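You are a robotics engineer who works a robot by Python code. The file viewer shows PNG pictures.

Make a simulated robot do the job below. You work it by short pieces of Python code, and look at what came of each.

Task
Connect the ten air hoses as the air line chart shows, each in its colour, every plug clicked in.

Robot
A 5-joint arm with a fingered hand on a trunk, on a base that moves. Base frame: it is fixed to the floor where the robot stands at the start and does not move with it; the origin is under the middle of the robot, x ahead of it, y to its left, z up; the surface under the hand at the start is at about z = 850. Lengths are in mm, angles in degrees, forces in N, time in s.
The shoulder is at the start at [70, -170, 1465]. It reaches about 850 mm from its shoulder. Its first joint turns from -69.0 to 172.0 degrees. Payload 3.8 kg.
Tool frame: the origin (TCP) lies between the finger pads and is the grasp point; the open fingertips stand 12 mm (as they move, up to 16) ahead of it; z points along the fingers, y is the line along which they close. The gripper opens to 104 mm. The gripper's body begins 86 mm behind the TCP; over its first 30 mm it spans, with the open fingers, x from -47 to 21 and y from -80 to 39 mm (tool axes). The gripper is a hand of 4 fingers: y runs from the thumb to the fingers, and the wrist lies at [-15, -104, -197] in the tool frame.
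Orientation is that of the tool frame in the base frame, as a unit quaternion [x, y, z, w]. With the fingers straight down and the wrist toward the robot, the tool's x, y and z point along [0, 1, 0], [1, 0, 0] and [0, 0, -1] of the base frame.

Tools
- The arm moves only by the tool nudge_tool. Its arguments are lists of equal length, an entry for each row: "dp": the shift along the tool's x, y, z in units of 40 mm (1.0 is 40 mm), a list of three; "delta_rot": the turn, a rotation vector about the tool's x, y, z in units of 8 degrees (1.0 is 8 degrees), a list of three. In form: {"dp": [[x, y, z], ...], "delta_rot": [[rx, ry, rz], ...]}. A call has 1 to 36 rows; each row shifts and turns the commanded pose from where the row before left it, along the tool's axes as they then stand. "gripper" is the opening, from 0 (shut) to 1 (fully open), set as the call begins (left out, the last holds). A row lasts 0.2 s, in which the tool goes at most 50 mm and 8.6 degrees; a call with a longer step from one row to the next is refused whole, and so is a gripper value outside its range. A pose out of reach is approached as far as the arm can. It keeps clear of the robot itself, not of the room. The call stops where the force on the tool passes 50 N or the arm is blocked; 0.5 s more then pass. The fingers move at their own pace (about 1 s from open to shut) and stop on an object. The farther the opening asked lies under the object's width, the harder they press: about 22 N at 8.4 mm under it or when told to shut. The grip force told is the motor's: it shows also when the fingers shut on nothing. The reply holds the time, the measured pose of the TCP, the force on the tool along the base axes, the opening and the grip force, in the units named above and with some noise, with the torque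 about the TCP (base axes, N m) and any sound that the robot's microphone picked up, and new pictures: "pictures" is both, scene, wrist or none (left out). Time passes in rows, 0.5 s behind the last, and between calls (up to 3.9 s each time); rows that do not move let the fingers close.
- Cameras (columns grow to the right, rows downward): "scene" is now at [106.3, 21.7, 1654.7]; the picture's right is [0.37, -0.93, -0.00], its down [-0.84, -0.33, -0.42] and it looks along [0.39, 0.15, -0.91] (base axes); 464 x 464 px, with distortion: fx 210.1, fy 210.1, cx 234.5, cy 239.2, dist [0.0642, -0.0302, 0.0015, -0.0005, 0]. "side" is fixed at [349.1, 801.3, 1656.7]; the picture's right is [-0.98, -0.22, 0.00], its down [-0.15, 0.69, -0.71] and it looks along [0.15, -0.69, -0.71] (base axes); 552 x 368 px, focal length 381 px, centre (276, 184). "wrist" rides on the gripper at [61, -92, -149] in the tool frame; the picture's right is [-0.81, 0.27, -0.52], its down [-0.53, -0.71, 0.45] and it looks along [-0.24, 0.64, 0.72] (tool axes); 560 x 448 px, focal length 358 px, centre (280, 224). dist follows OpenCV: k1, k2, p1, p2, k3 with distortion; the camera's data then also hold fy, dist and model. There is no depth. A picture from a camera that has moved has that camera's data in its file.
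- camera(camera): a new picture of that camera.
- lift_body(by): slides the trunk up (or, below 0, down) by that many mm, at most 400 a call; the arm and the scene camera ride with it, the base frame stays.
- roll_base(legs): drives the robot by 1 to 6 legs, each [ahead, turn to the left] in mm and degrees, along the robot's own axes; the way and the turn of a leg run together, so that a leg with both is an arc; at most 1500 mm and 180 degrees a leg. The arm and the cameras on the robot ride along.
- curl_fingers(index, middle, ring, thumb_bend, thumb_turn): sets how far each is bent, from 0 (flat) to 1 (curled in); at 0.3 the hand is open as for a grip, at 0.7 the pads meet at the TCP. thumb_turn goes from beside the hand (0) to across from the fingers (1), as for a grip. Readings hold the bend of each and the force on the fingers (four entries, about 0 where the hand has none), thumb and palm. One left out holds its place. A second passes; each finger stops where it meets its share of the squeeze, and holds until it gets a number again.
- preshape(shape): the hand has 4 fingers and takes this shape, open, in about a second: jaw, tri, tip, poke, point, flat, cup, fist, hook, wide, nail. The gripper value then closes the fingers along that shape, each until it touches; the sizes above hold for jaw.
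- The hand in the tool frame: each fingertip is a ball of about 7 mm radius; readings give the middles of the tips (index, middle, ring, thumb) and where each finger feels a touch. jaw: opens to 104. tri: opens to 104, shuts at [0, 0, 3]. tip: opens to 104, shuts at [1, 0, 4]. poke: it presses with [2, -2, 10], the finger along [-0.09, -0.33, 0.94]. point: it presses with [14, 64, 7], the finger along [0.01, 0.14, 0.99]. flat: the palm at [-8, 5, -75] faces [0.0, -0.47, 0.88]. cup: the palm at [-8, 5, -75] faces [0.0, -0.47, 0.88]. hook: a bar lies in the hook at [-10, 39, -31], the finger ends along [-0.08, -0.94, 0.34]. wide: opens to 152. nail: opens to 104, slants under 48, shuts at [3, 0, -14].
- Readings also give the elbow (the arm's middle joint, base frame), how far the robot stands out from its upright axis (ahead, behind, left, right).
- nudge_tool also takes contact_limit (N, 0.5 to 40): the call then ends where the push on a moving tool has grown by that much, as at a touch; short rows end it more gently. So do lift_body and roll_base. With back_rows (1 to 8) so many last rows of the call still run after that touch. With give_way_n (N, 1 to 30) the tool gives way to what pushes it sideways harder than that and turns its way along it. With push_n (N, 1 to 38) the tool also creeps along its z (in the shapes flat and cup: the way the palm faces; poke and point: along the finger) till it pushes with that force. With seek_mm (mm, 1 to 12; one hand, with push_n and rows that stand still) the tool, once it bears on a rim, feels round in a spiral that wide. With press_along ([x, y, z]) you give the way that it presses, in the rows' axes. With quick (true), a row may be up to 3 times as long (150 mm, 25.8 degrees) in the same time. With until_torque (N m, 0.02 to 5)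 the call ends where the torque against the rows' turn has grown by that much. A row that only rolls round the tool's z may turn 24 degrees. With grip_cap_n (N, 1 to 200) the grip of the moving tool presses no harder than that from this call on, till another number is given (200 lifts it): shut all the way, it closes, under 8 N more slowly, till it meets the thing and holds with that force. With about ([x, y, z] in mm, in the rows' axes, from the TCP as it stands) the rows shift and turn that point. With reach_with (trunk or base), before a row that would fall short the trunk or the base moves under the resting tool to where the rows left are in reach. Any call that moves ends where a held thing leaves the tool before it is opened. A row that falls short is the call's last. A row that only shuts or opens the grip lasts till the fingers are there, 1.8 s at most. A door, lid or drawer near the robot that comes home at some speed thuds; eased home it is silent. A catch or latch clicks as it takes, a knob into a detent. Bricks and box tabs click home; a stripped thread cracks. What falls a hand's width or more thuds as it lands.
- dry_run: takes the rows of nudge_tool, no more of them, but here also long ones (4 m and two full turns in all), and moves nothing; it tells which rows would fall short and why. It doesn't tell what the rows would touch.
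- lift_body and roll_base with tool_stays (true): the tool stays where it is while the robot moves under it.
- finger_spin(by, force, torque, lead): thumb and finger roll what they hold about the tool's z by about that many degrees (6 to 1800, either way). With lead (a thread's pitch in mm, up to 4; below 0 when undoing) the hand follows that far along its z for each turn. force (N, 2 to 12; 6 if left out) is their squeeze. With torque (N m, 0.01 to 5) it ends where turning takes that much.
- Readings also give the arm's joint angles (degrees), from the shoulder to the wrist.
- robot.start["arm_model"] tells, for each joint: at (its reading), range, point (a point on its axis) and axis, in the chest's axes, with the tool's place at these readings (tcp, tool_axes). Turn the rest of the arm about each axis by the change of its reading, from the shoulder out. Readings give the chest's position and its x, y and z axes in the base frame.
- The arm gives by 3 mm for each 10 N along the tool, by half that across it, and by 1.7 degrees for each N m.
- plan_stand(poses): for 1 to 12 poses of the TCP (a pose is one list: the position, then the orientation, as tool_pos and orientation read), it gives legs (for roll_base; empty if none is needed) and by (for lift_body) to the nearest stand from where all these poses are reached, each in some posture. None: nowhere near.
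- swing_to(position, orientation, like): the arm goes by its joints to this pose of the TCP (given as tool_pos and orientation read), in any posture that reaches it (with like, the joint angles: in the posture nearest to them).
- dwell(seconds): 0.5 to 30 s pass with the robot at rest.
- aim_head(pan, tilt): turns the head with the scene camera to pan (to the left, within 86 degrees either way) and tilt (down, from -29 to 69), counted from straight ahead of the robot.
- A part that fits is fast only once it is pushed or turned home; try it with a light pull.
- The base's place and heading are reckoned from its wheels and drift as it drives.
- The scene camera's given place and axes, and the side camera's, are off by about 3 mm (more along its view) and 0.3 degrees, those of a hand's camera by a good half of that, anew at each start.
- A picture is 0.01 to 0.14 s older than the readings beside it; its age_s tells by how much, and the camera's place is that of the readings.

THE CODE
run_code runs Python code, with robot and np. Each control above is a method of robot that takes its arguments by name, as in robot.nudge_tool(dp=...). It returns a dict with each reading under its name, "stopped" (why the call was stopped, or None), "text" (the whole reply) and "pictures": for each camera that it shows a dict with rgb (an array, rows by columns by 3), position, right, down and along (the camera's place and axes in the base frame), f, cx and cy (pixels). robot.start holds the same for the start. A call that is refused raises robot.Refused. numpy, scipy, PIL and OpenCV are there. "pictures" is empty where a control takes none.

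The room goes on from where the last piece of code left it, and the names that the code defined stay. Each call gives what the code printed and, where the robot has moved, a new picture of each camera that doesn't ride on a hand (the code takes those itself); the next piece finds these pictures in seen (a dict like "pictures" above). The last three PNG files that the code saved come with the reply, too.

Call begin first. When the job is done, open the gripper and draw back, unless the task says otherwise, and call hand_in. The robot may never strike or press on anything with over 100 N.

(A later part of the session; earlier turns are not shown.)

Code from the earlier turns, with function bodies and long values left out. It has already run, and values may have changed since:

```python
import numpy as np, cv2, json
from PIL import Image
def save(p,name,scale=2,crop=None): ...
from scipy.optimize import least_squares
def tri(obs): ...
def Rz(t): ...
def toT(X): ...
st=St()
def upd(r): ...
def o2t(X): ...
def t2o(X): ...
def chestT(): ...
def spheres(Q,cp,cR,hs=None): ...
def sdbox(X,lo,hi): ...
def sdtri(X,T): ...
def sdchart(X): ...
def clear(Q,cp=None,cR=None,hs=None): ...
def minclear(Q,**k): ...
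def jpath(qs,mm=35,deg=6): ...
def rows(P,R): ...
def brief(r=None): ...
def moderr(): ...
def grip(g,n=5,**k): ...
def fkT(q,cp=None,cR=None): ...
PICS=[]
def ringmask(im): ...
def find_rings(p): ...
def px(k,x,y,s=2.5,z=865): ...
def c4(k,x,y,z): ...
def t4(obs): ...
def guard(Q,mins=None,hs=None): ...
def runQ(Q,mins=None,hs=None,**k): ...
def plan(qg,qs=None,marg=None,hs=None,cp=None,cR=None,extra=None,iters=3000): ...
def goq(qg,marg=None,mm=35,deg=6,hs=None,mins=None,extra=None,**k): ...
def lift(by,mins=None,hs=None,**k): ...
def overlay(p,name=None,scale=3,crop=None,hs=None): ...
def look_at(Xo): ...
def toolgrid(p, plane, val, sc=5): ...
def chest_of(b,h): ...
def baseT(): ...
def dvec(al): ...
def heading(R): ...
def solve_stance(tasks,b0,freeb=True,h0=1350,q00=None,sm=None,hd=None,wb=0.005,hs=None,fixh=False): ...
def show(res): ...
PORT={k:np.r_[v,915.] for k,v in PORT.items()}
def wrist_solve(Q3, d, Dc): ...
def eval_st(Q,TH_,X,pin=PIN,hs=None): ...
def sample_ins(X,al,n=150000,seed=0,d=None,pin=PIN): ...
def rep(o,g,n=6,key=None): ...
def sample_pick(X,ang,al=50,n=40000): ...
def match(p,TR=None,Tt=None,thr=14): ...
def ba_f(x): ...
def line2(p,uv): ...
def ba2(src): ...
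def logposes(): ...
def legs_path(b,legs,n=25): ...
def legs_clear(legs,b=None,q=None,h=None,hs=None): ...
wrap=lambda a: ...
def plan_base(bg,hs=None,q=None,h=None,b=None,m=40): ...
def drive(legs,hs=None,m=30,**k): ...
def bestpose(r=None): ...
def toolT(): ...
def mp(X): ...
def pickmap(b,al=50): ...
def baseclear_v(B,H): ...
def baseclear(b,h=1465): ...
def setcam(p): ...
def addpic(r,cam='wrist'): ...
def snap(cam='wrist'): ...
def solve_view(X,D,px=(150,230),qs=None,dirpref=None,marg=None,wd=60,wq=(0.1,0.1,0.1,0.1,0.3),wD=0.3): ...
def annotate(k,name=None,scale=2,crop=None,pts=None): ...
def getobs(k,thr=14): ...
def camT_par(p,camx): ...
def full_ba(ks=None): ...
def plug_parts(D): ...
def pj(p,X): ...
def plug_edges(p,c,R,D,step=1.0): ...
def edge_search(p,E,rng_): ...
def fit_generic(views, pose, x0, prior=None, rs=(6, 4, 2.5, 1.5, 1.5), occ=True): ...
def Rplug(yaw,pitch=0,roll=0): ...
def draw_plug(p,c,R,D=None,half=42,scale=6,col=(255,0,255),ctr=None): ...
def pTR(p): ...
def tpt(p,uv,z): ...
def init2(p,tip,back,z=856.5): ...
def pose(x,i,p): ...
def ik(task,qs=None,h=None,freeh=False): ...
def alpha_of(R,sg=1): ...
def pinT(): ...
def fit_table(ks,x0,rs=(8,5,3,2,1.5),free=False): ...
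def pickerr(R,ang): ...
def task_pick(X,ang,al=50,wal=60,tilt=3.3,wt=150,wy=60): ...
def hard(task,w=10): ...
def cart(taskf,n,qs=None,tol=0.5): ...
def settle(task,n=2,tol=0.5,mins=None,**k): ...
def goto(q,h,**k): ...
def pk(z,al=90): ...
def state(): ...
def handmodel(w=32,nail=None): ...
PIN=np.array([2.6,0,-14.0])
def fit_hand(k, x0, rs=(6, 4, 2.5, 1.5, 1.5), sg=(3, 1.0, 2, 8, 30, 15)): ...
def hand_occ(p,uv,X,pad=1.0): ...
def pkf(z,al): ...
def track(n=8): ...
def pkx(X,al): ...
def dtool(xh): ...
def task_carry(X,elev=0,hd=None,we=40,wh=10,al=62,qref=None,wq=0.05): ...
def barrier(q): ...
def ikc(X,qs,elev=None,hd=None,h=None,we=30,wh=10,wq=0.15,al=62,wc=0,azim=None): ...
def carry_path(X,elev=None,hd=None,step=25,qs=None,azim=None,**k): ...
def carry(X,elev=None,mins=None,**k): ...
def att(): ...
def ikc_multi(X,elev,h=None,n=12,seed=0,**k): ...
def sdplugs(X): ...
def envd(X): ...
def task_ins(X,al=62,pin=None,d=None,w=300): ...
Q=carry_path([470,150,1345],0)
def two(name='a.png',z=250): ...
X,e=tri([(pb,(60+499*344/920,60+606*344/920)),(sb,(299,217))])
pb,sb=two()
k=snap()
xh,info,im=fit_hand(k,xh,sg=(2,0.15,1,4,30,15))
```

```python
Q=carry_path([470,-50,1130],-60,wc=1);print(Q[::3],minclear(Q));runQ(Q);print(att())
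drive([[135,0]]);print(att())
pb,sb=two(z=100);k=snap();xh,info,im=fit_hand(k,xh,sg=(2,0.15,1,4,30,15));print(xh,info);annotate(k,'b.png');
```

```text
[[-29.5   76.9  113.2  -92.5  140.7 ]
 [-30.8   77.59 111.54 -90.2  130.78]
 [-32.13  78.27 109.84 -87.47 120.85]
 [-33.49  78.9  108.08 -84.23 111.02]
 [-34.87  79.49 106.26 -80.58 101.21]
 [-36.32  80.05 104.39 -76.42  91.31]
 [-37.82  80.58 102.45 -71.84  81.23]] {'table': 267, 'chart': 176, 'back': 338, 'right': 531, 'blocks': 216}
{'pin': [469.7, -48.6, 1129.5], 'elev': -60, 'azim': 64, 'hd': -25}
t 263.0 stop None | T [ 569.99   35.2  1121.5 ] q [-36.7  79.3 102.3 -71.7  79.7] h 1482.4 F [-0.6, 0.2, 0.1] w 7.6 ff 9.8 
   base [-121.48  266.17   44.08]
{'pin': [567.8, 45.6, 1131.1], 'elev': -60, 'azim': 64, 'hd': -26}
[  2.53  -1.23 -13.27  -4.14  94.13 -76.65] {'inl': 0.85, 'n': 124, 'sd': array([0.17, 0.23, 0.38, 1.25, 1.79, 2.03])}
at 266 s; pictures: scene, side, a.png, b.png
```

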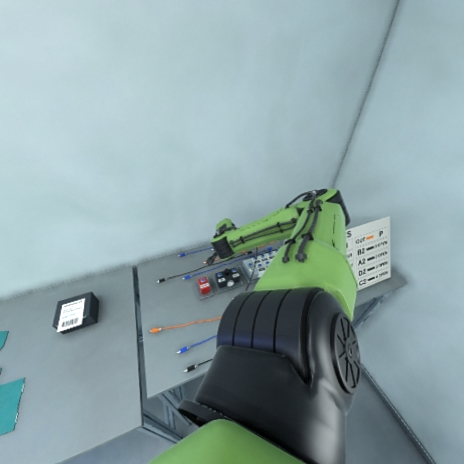

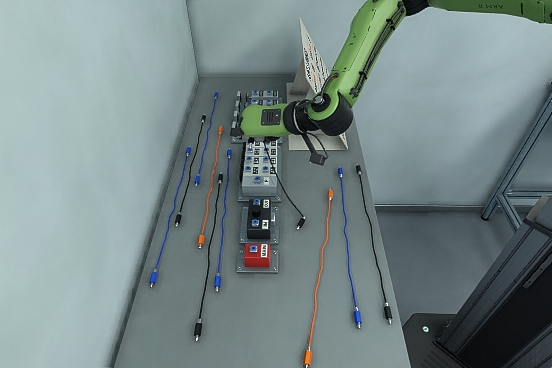

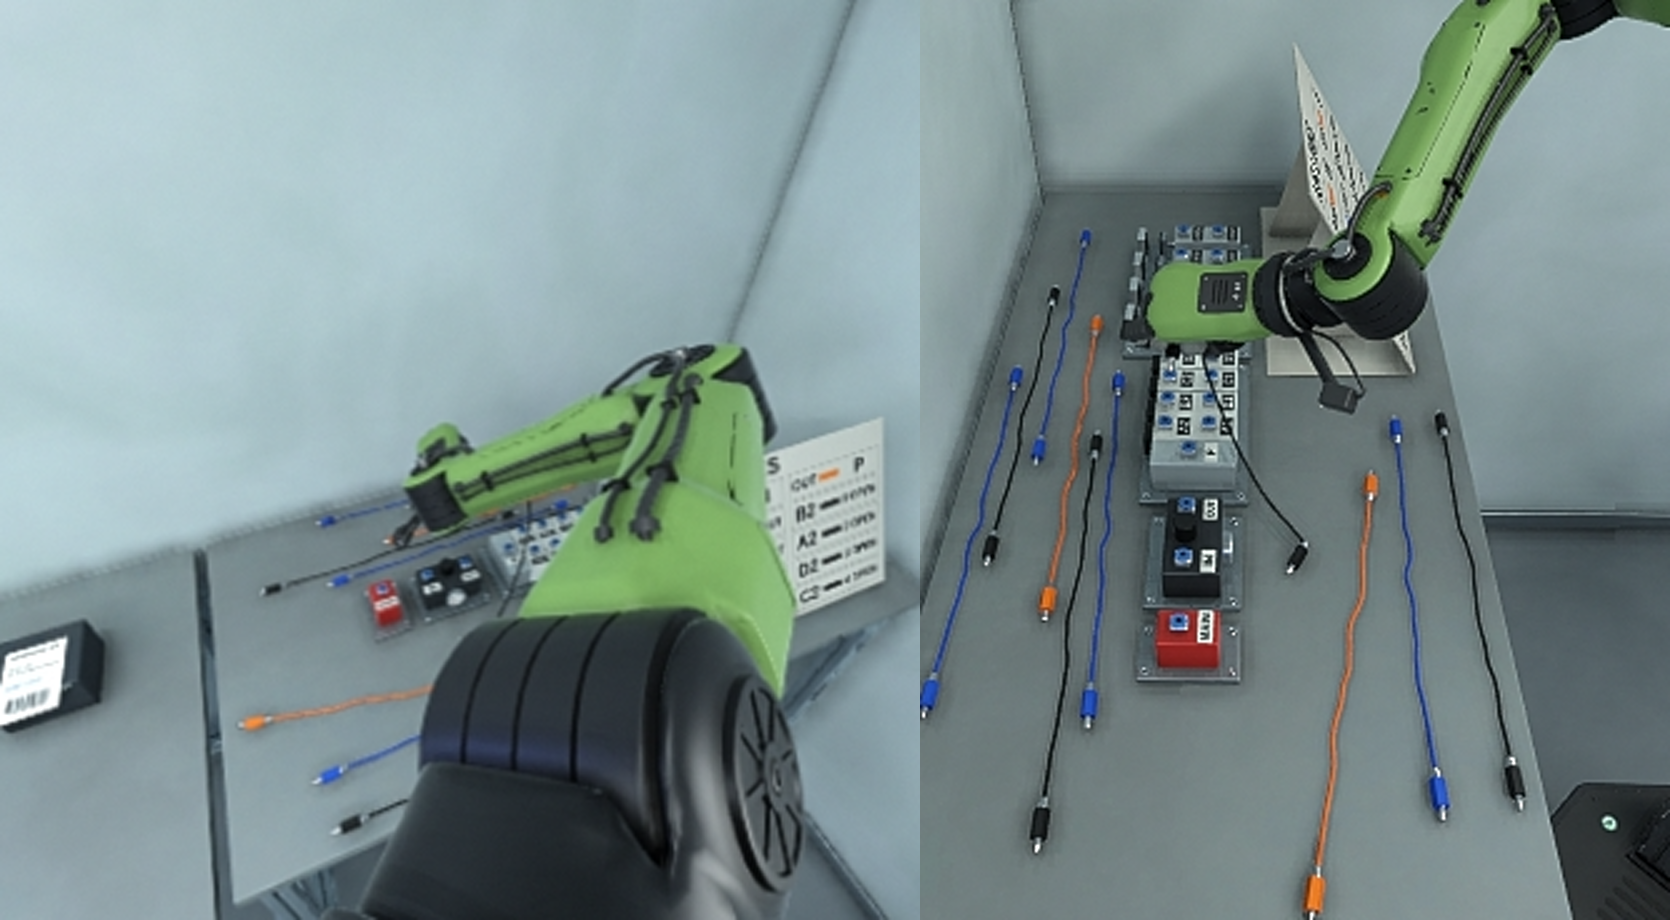

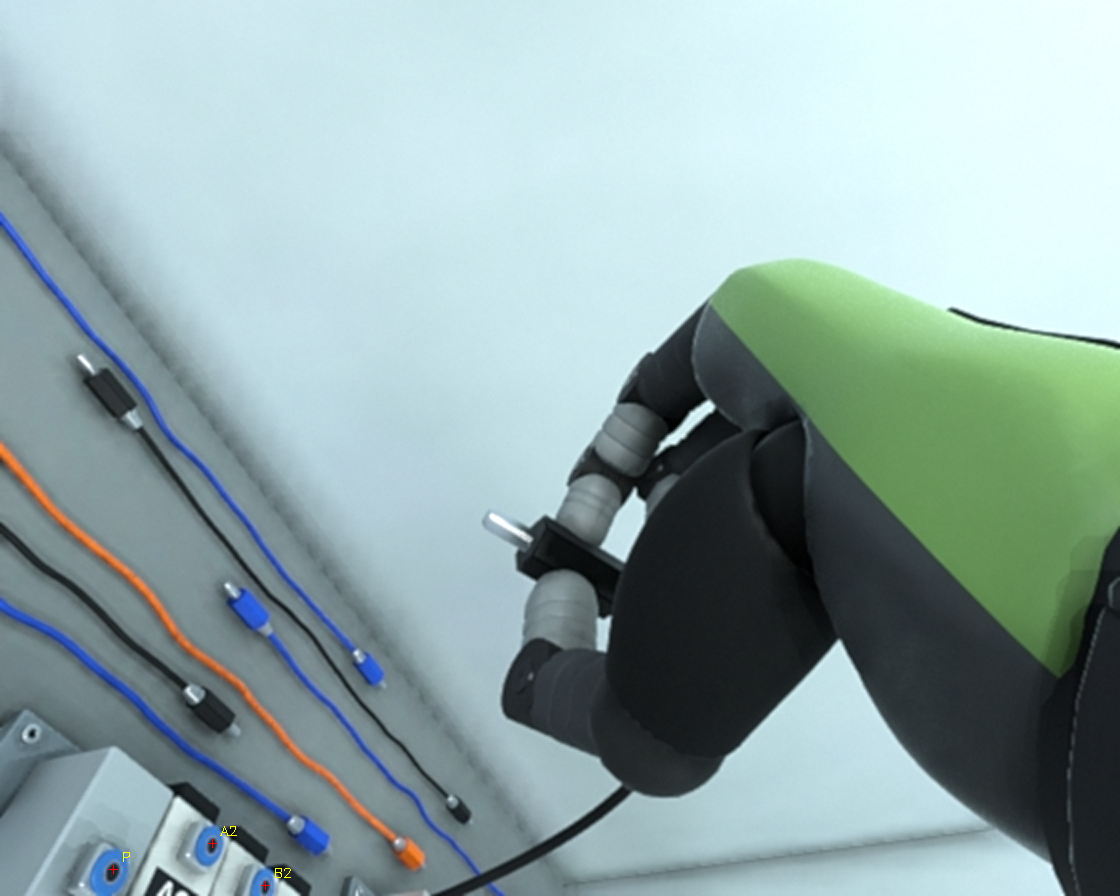

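```python
def t4(obs): 
    X,e=tri([(PICS[k],(x/4,y/4+80)) for k,x,y in obs]);return toT(X),e
print('label',t4([(3,890,30),(4,935,338)]),t4([(3,992,221),(4,1042,498)]),t4([(3,953,492),(4,1015,757)]))
p=PICS[4];ims=[]
def rect(p,c,z,half=30,sc=10):
    TR,Tt=pTR(p);a=np.arange(-half,half,1/sc);V,U=np.meshgrid(c[1]-a,c[0]-a);X=(np.stack([U,V,np.full_like(U,z)],-1).reshape(-1,3)-Tt)@TR
    uv=pj(p,X).reshape(U.shape+(2,)).astype(np.float32)-0.5;return cv2.remap(p['rgb'],uv[...,0],uv[...,1],cv2.INTER_CUBIC)
for k,n in [(4,'C1'),(7,'OUT'),(6,'MAIN')]:
    im=rect(PICS[k],PORT[n],PORT[n][2],25,10)
    for r_ in(3,8): cv2.circle(im,(250,250),r_*10,(255,0,0),1)
    ims.append(im)
Image.fromarray(np.hstack(ims)).save('a.png')
save(PICS[10],'b.png',10,(490,20,560,80))
```

```text
label (array([ 518.67, -160.56,  898.35]), [0.0, 0.0]) (array([ 531.6 , -189.91,  899.89]), [0.0, 0.0]) (array([ 517.3 , -231.57,  900.45]), [0.1, 0.1])
at 266 s; pictures: a.png, b.png
```

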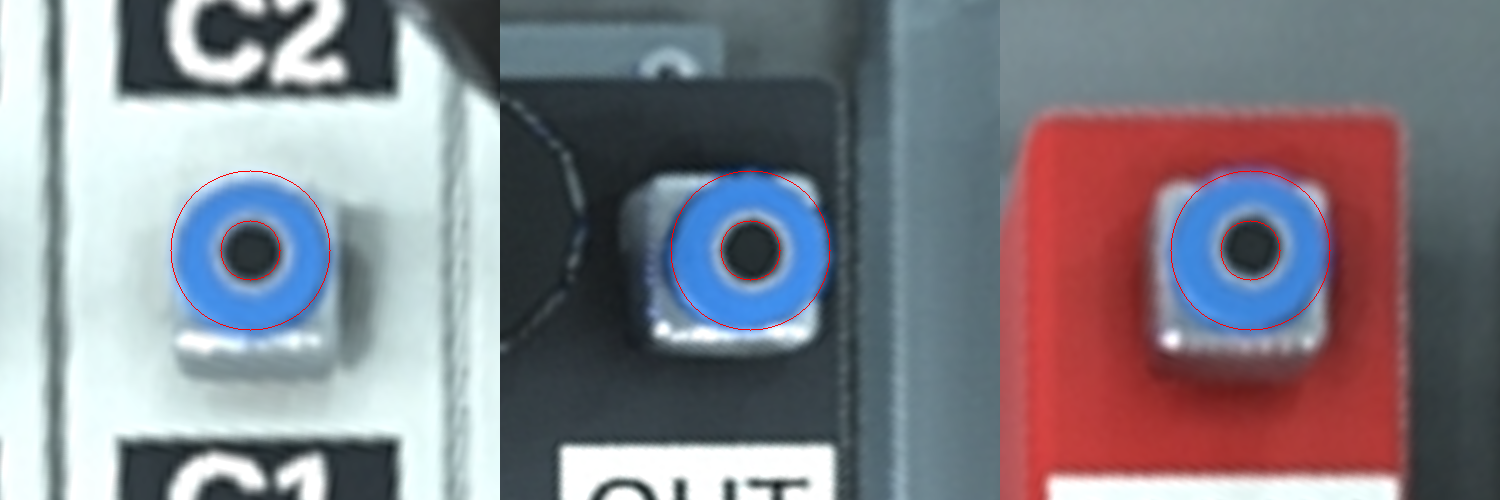

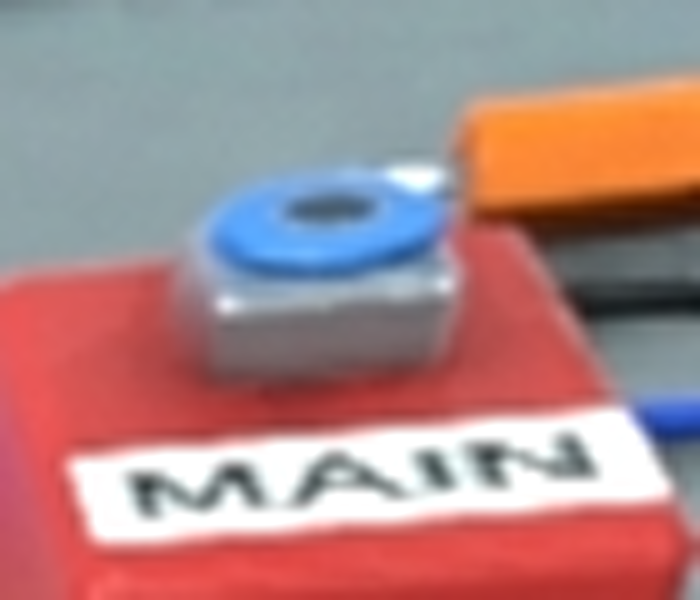

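```python
def localize(ks,thr=14,verbose=True):
    for k in ks: PICS[k].pop('obs',None);getobs(k,thr)
    ks=[k for k in ks if PICS[k]['obs']];n=sum(len(PICS[k]['obs']) for k in ks)
    if n<2: print('localize: too few',n);return None
    a0=np.degrees(np.arctan2(st.TR[1,0],st.TR[0,0]));piv=np.mean([PORT[n] for k in ks for n,_ in PICS[k]['obs']],0);po=t2o(piv)
    def tf(x): R=Rz(np.radians(a0+x[2]));return R,piv+[x[0],x[1],x[3]]-R@po
    def f(x):
        R,t=tf(x);res=[[x[0]/30,x[1]/30,x[2]/3,(st.Tt[2]+x[3])/2.5]]
        for k in ks: p=PICS[k];res.append((pj(p,(np.array([PORT[n] for n,_ in p['obs']])-t)@R)-np.array([uv for _,uv in p['obs']])).ravel())
        return np.concatenate(res)
    s=least_squares(f,np.zeros(4),loss='soft_l1',f_scale=0.5);st.TR,st.Tt=tf(s.x)
    for p in PICS:
        if p['epoch']==st.epoch: p['TR'],p['Tt']=st.TR.copy(),st.Tt.copy()
    if verbose: print('localize n',n,'shift',s.x,'rms',np.sqrt(np.mean(s.fun[4:]**2)).round(2),'dz',st.Tt[2].round(2))
    return s.x
AL=60
carry([580,-60,1060],-60,wc=1);k0=snap();localize([k0])
Xf=PORT['D2']+[0,0,14]
q,h,e=ik(lambda p,R:np.r_[task_ins(Xf,AL)(p,R),0.3*(heading(R)+50)],[-23,68,54,-49,41],freeh=True);print(q,h,e)
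q1,e=ik(task_ins(Xf+[0,-20,55],AL),q,h=h);print(q1,e)
cp,cR=chestT();print(minclear(q1,cp=np.r_[cp[:2],h],cR=cR))
lift(1380-st.cp[2]);print(att())
annotate(k0,'a.png');
```

```text
localize n 7 shift [0.6  0.96 0.02 0.34] rms 0.07 dz 0.23
[-20.21  66.51  50.59 -46.22  39.3 ] 1312.5535288735575 0.0003063418279016585
[  3.85  65.89  36.13 -60.35  25.8 ] 2.1868788239071384e-05
{'table': 120, 'chart': 98, 'back': 191, 'right': 488, 'blocks': 60}
{'pin': [580.6, -59.2, 959.6], 'elev': -60, 'azim': 69, 'hd': -30}
at 271 s; pictures: scene, side, a.png
```

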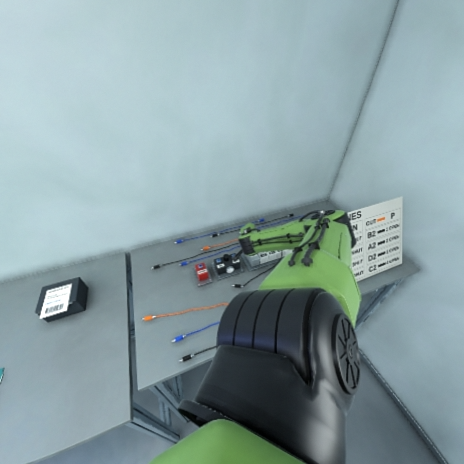

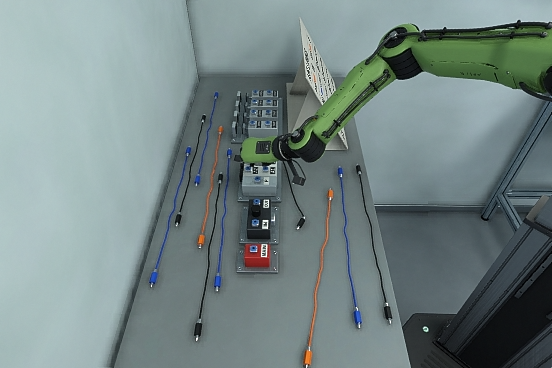

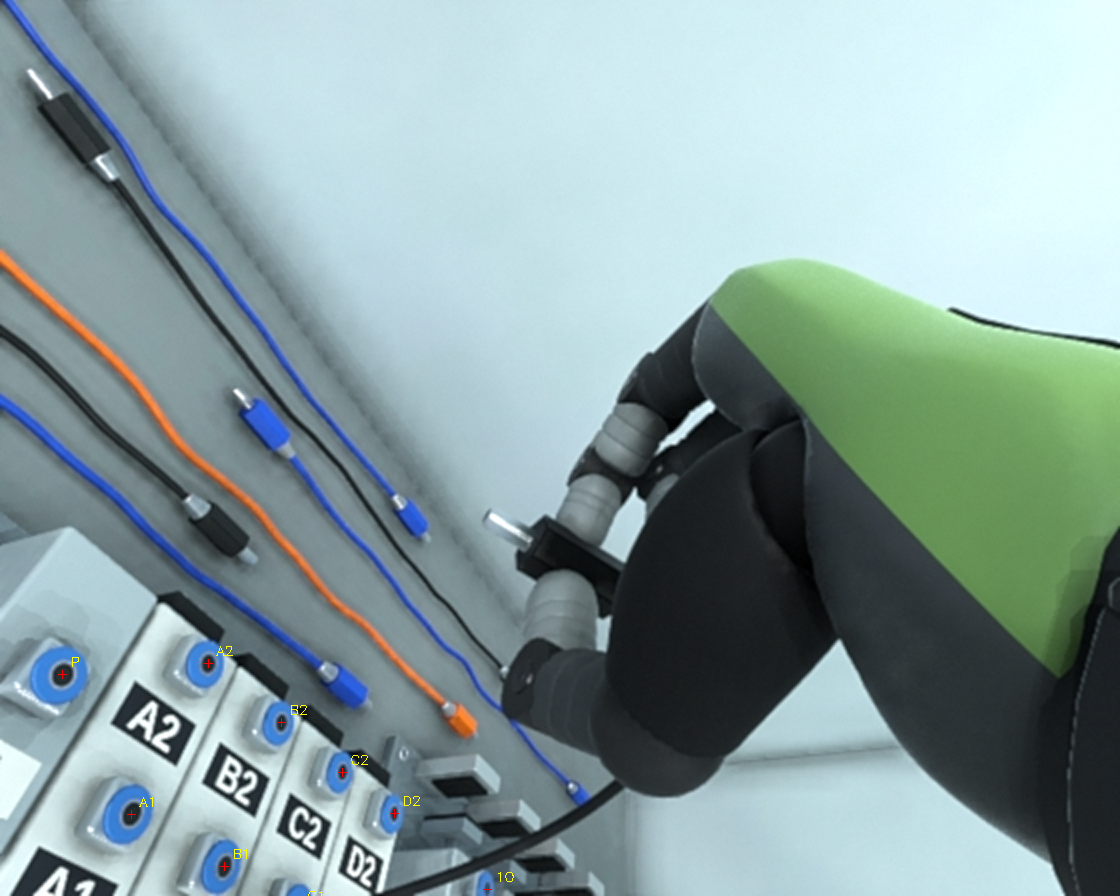

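```python
runQ(carry_path([580,-90,1030],-70,wc=1));goto(q1,h,mm=25);print(att());state()
k0=snap();localize([k0]);xh,info,im=fit_hand(k0,xh,sg=(2,0.15,1,4,30,15));print(xh,info);annotate(k0,'a.png',2.5);two('b.png',z=0);
```

```text
{'pin': [597.3, -237.1, 981.9], 'elev': -88, 'azim': 65, 'hd': -71}
  pin [ 597.32 -237.15  981.9 ] F [0.2, -0.1, 0.1] None w 6.9 ff 10.3 [9.4, 0.0, 0.0, 0.1, 9.4, 0.1] tips [[3.6, 9.9, -14.2], [2.4, -12.9, -15.3]] touch [[4.2, 6.6, -14.3], None, None, [2.8, -7.0, -15.1]] h 1315.3
localize n 3 shift [-0.43 -0.82 -0.01 -0.25] rms 0.09 dz -0.02
[  2.13  -1.22 -13.48  -3.65  91.01 -76.82] {'inl': 0.8, 'n': 127, 'sd': array([0.19, 0.21, 0.35, 1.46, 2.16, 2.12])}
at 279 s; pictures: scene, side, a.png, b.png
```

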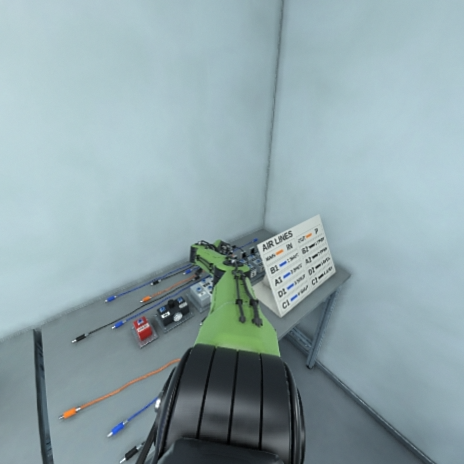

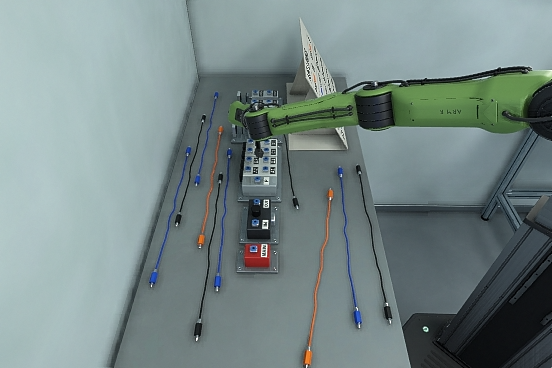

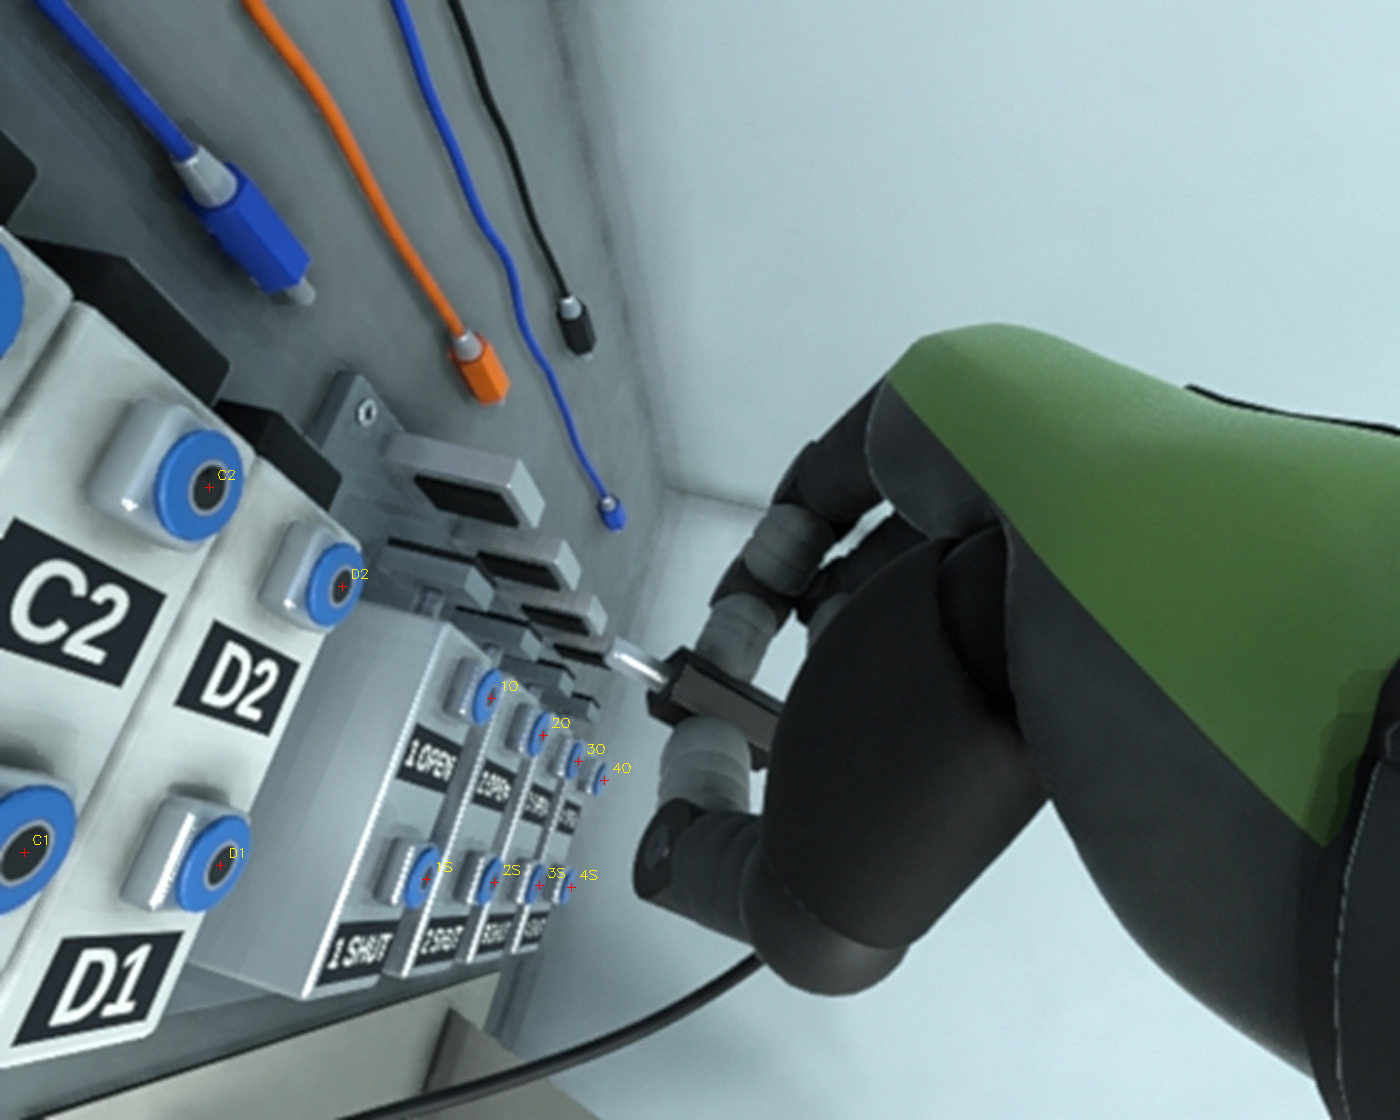

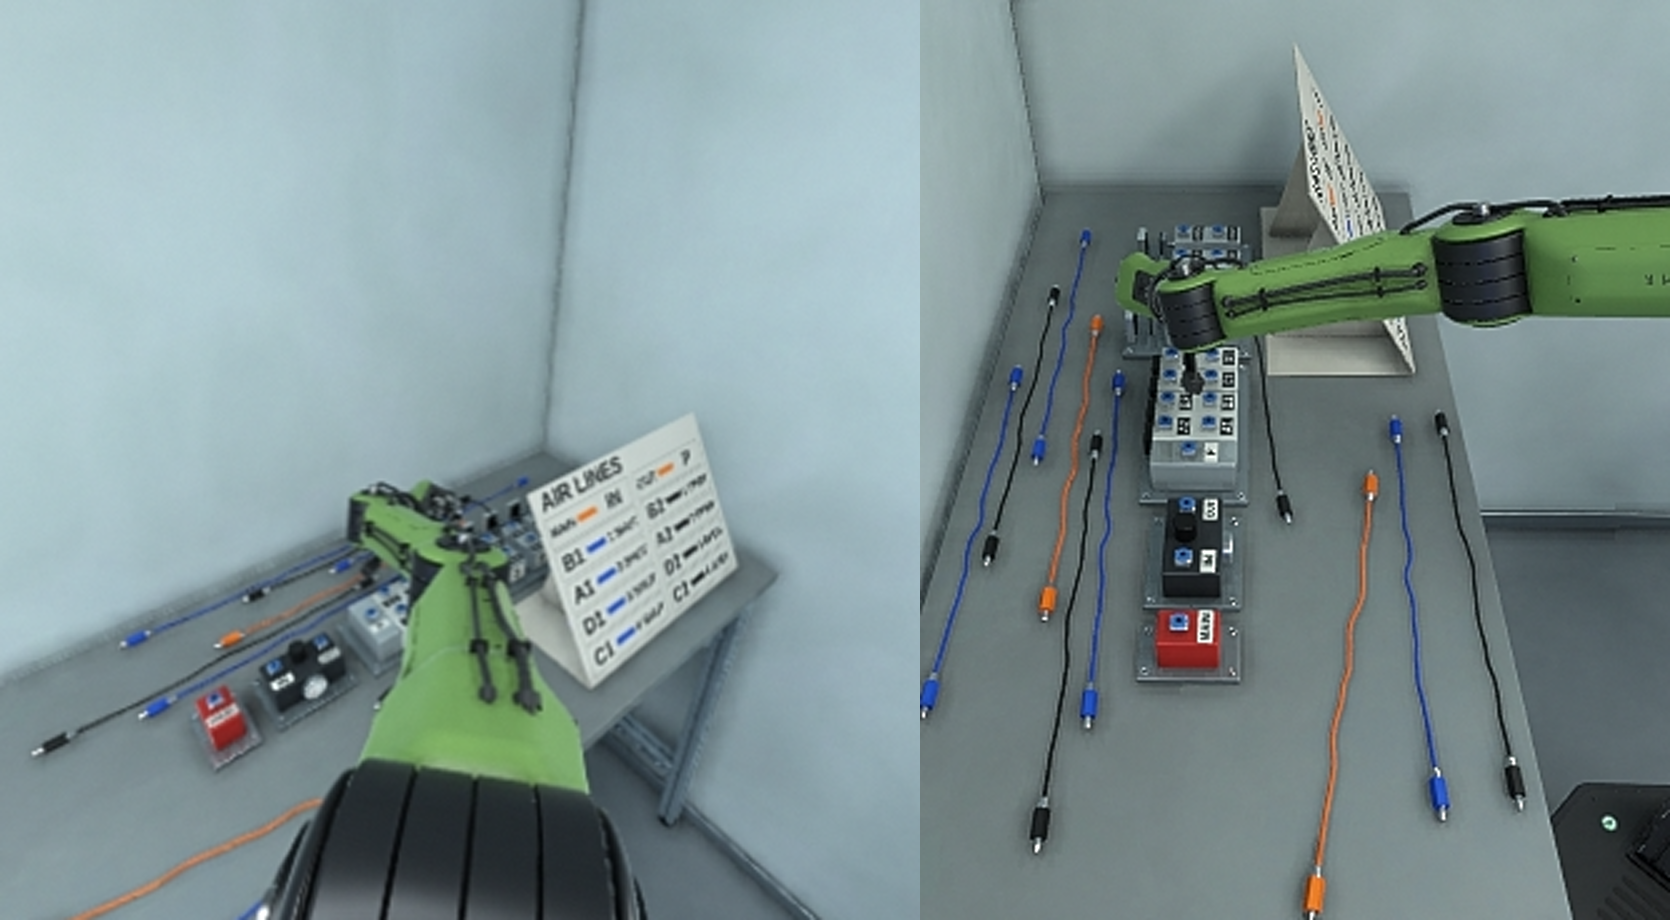

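```python
def task6(X,hd,al=None,d=None,pin=None,wh=0.5):
    t=task_ins(np.array(X,float),AL if al is None else al,pin,d)
    return lambda p,R:np.r_[t(p,R),wh*wrap(heading(R)-hd)]
def tipT(xh):
    p,R=toolT();return p+R@(xh[:3]+25*dtool(xh))
def line(X,d=None,pin=None,step=4,mins=None,al=None,**k):
    pin=PIN if pin is None else pin;p,R=fkT(st.q);pb,Rb=toolT();p0=p+R@pin;X=np.array(X,float)+(p0-(pb+Rb@pin));n=max(1,int(np.ceil(np.linalg.norm(X-p0)/step)))
    Q=cart(lambda s:task_ins(p0+(X-p0)*s,AL if al is None else al,pin,d),n)
    return runQ(Q,mins=mins or IM,**k)
IM={'blocks':-6,'table':5}
D2=PORT['D2']
q,h,e=ik(task6([D2[0]-1,-240,927],-48),[-23,68,54,-49,41],freeh=True);print(q,h,e)
q1,e=ik(task_ins([D2[0]-1.5,-246,927],AL),q,h=h);cp,cR=chestT();print(q1,minclear(q1,cp=np.r_[cp[:2],h],cR=cR),heading(fkT(q1)[1]))
q2,e=ik(task_ins([D2[0],-217,924],AL),q,h=h);print(q2,minclear(q2,cp=np.r_[cp[:2],h],cR=cR),heading(fkT(q2)[1]))
```

```text
[-22.9   67.43  47.25 -40.1   41.06] 1314.352093562823 1.940736570990737e-06
[-21.1   66.92  45.1  -39.49  39.74] {'table': 69, 'chart': 68, 'back': 205, 'right': 484, 'blocks': 10} -48.977654734760776
[-20.34  66.45  50.78 -46.39  39.44] {'table': 66, 'chart': 81, 'back': 203, 'right': 512, 'blocks': 6} -50.061832073185485
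at 279 s; pictures: none, as the robot has not moved
```

```python
line([D2[0]-1.5,-247,945],step=10);line([D2[0]-1.5,-247,927.5],step=4,contact_limit=3);print(att());state()
k0=snap();localize([k0]);xh,info,im=fit_hand(k0,xh,sg=(2,0.15,1,4,30,15));print(xh,info,tipT(xh));ia=annotate(k0,None,4,(150,180,350,360))
line([D2[0]-1.5,-228.5,928],step=2,contact_limit=4);print(att());state()
k0=snap();xh,info,im=fit_hand(k0,np.r_[xh[:4],62,xh[5]],sg=(2,0.15,1,4,30,15));print(xh,info,tipT(xh));ib=annotate(k0,None,4,(150,180,350,360))
Image.fromarray(np.hstack([ia,ib])).save('a.png');Image.fromarray(im).save('b.png')
```

```text
{'pin': [595.1, -247.6, 928.5], 'elev': -88, 'azim': 89, 'hd': -51}
  pin [ 595.09 -247.63  928.52] F [-0.2, -0.3, -0.3] None w 6.7 ff 9.6 [9.0, 0.0, 0.0, 0.1, 9.0, 0.0] tips [[3.2, 10.0, -12.5], [2.1, -12.5, -15.4]] touch [[3.7, 5.8, -14.0], None, None, [2.7, -7.1, -14.9]] h 1315.2
localize n 2 shift [ 1.3  -0.22  0.14 -0.57] rms 0.02 dz -0.59
[  2.48  -1.27 -13.22   3.4   87.97 -77.81] {'inl': 0.78, 'n': 134, 'sd': array([0.2 , 0.27, 0.45, 2.44, 3.29, 2.53])} [ 595.12 -236.13  905.43]
{'pin': [595.3, -229.7, 927.8], 'elev': -88, 'azim': 85, 'hd': -54}
  pin [ 595.29 -229.73  927.75] F [0.9, -2.6, -0.1] None w 5.9 ff 10.3 [10.8, 0.0, 0.1, 0.0, 7.7, 0.0] tips [[5.4, 9.2, -12.7], [2.6, -12.2, -15.6]] touch [[5.5, 5.6, -9.4], None, None, [4.2, -6.5, -12.0]] h 1315.2
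[  2.39  -1.26 -14.36  -3.09  64.99 -90.89] {'inl': 0.75, 'n': 144, 'sd': array([0.19, 0.21, 0.35, 1.14, 1.83, 7.47])} [ 592.65 -227.47  903.07]
at 285 s; pictures: scene, side, a.png, b.png
```

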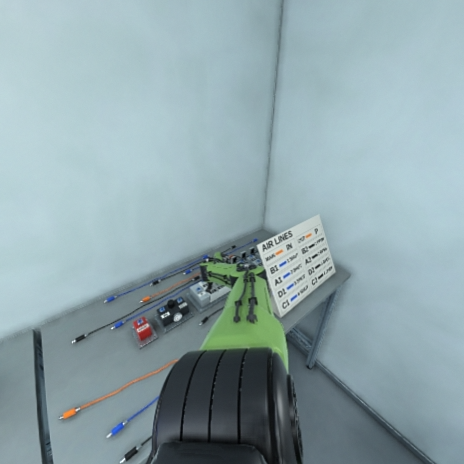

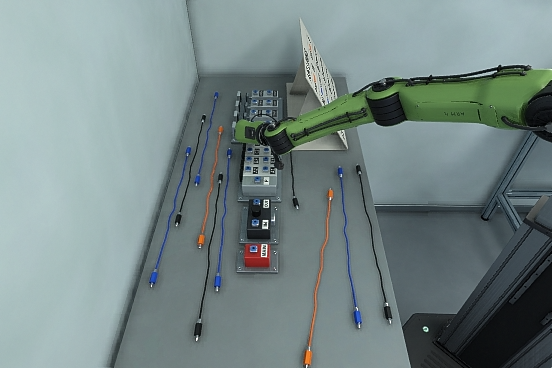

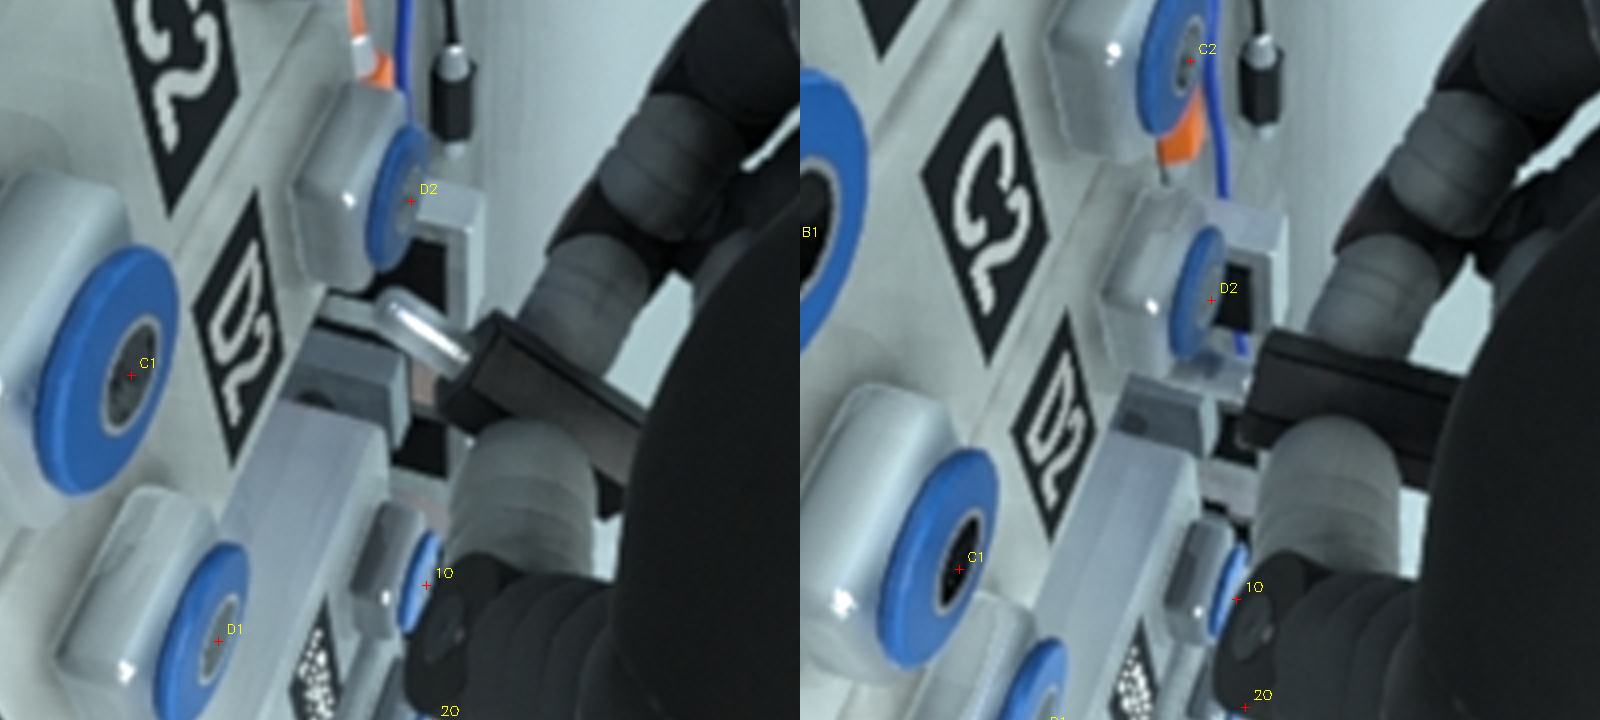

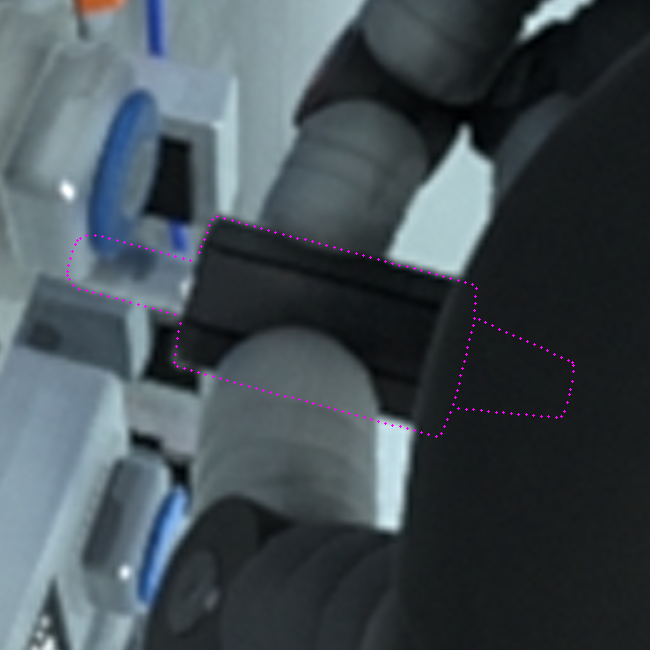

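```python
line([D2[0]-1.5,-232,928],step=2);line([D2[0]-1.5,-232,948],step=5);line([D2[0],D2[1],948],step=5);print(att());state()
k0=snap();localize([k0]);xh,info,im=fit_hand(k0,xh,sg=(2,0.15,1,4,30,15));print(xh,info,tipT(xh),D2);ia=annotate(k0,None,4,(150,180,350,360))
Image.fromarray(ia).save('a.png');Image.fromarray(im).save('b.png')
```

```text
{'pin': [596.4, -214.9, 948.7], 'elev': -88, 'azim': 84, 'hd': -65}
  pin [ 596.39 -214.91  948.7 ] F [0.1, 0.6, 0.2] None w 6.1 ff 10.3 [9.2, 0.0, 0.1, 0.0, 9.1, 0.0] tips [[4.2, 9.1, -13.9], [2.6, -12.2, -15.6]] touch [[5.0, 6.1, -12.6], None, None, [3.9, -7.1, -13.6]] h 1315.8
localize n 4 shift [-0.14 -0.04 -0.06 -0.3 ] rms 0.13 dz -0.88
[   2.37   -1.32  -14.32   -0.9    70.54 -106.23] {'inl': 0.53, 'n': 132, 'sd': array([0.26, 0.32, 0.52, 1.95, 2.84, 2.78])} [ 595.08 -210.27  923.77] [ 596.35 -217.01  909.47]
at 290 s; pictures: scene, side, a.png, b.png
```

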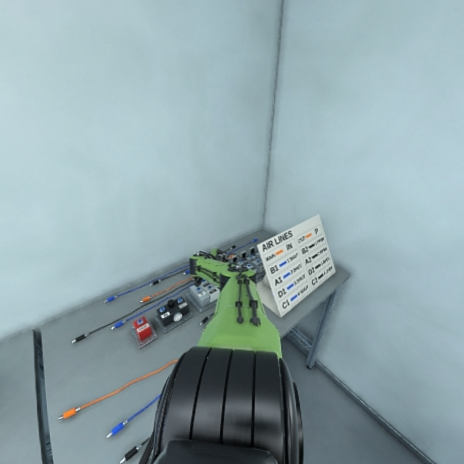

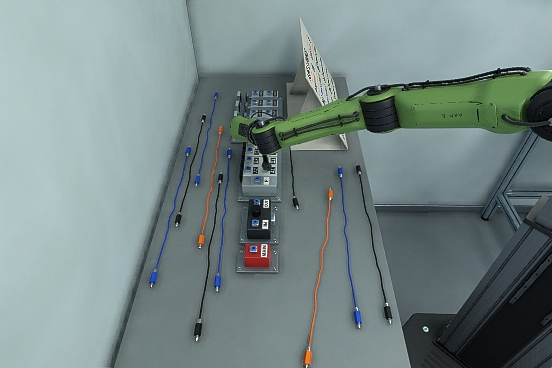

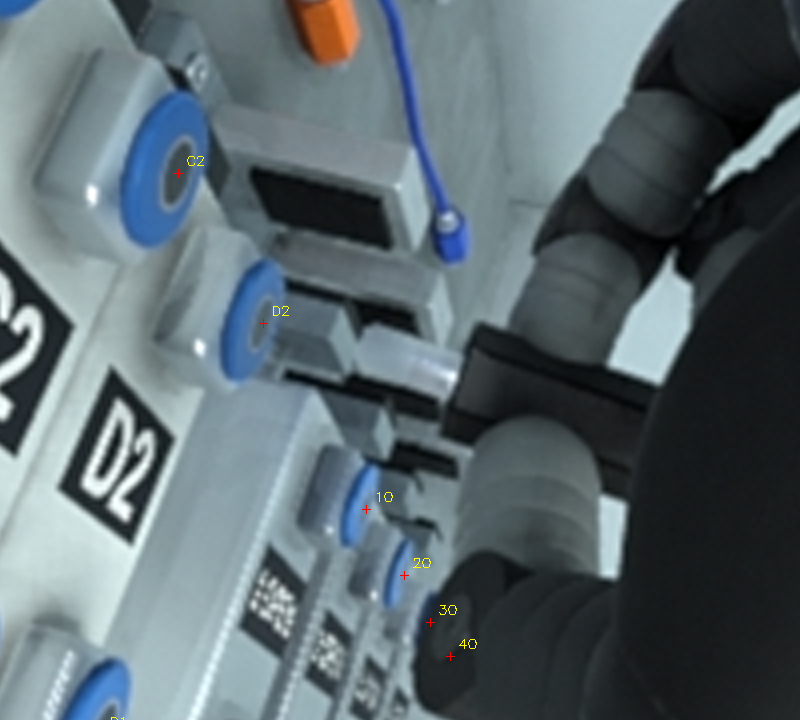

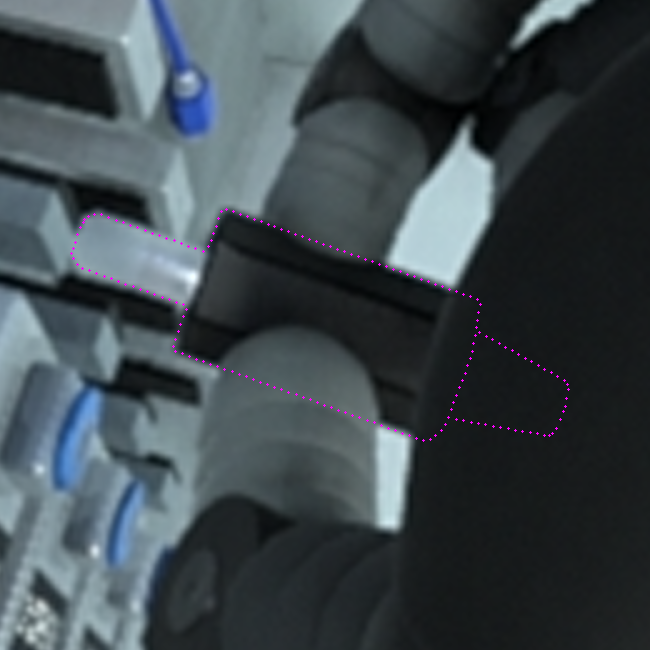

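```python
line([D2[0],-237,946],step=6);line([D2[0],-237,928.5],step=4,contact_limit=3);line([D2[0],-224,928.5],step=1.5,contact_limit=6);state()
line([D2[0],-232,929],step=2);line([D2[0],-232,950],step=5);line([D2[0],D2[1],965],step=6);print(att());state()
k0=snap();localize([k0]);ims=[]
for ro in(0,15,30,45):
    x_,info,im=fit_hand(k0,[2.3,-1.3,-14.3,-1,60,ro],sg=(2,0.15,1,4,30,15));print(x_,info,tipT(x_));ims.append(im)
Image.fromarray(np.vstack([np.hstack(ims[:2]),np.hstack(ims[2:])])).save('b.png')
g=PICS[k0]['rgb'][235:325,225:325].astype(float);save(np.uint8(255*(g/255)**0.55),'a.png',10)
```

```text
pin [ 595.52 -226.56  928.54] F [2.3, -4.3, 0.6] None w 4.0 ff 9.7 [13.5, 0.1, 0.0, 0.0, 8.8, 0.0] tips [[3.3, 8.7, -11.7], [4.5, -11.3, -15.1]] touch [[4.7, 5.1, -8.1], None, None, [4.1, -7.2, -13.6]] h 1315.0
{'pin': [596.9, -217.3, 965.2], 'elev': -88, 'azim': 73, 'hd': -69}
  pin [ 596.9  -217.25  965.17] F [0.3, -0.8, 0.4] None w 5.4 ff 10.2 [9.9, 0.0, 0.0, 0.0, 9.6, 0.0] tips [[4.7, 9.5, -12.4], [2.4, -11.7, -15.0]] touch [[3.3, 5.3, -12.2], None, None, [2.8, -8.0, -14.0]] h 1314.4
localize n 5 shift [-1.14  0.57 -0.02  0.82] rms 0.12 dz -0.06
[  4.22  -4.73 -19.21  -2.81  70.22  -9.59] {'inl': 0.84, 'n': 137, 'sd': array([0.56, 1.23, 1.98, 1.4 , 2.11, 2.73])} [ 593.13 -205.84  942.39]
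[  4.15  -4.76 -18.81  -1.93  69.76   7.04] {'inl': 0.85, 'n': 138, 'sd': array([0.77, 1.95, 3.13, 2.35, 3.66, 4.33])} [ 593.27 -206.5   942.21]
[  4.4   -5.1  -19.79  -2.93  70.42  50.94] {'inl': 0.84, 'n': 138, 'sd': array([0.52, 1.12, 1.78, 1.38, 2.11, 2.35])} [ 592.96 -205.06  942.55]
[  4.37  -5.03 -19.67  -2.91  70.39  50.91] {'inl': 0.85, 'n': 136, 'sd': array([0.54, 1.15, 1.83, 1.31, 2.01, 2.41])} [ 592.99 -205.21  942.51]
at 299 s; pictures: scene, side, b.png, a.png
```

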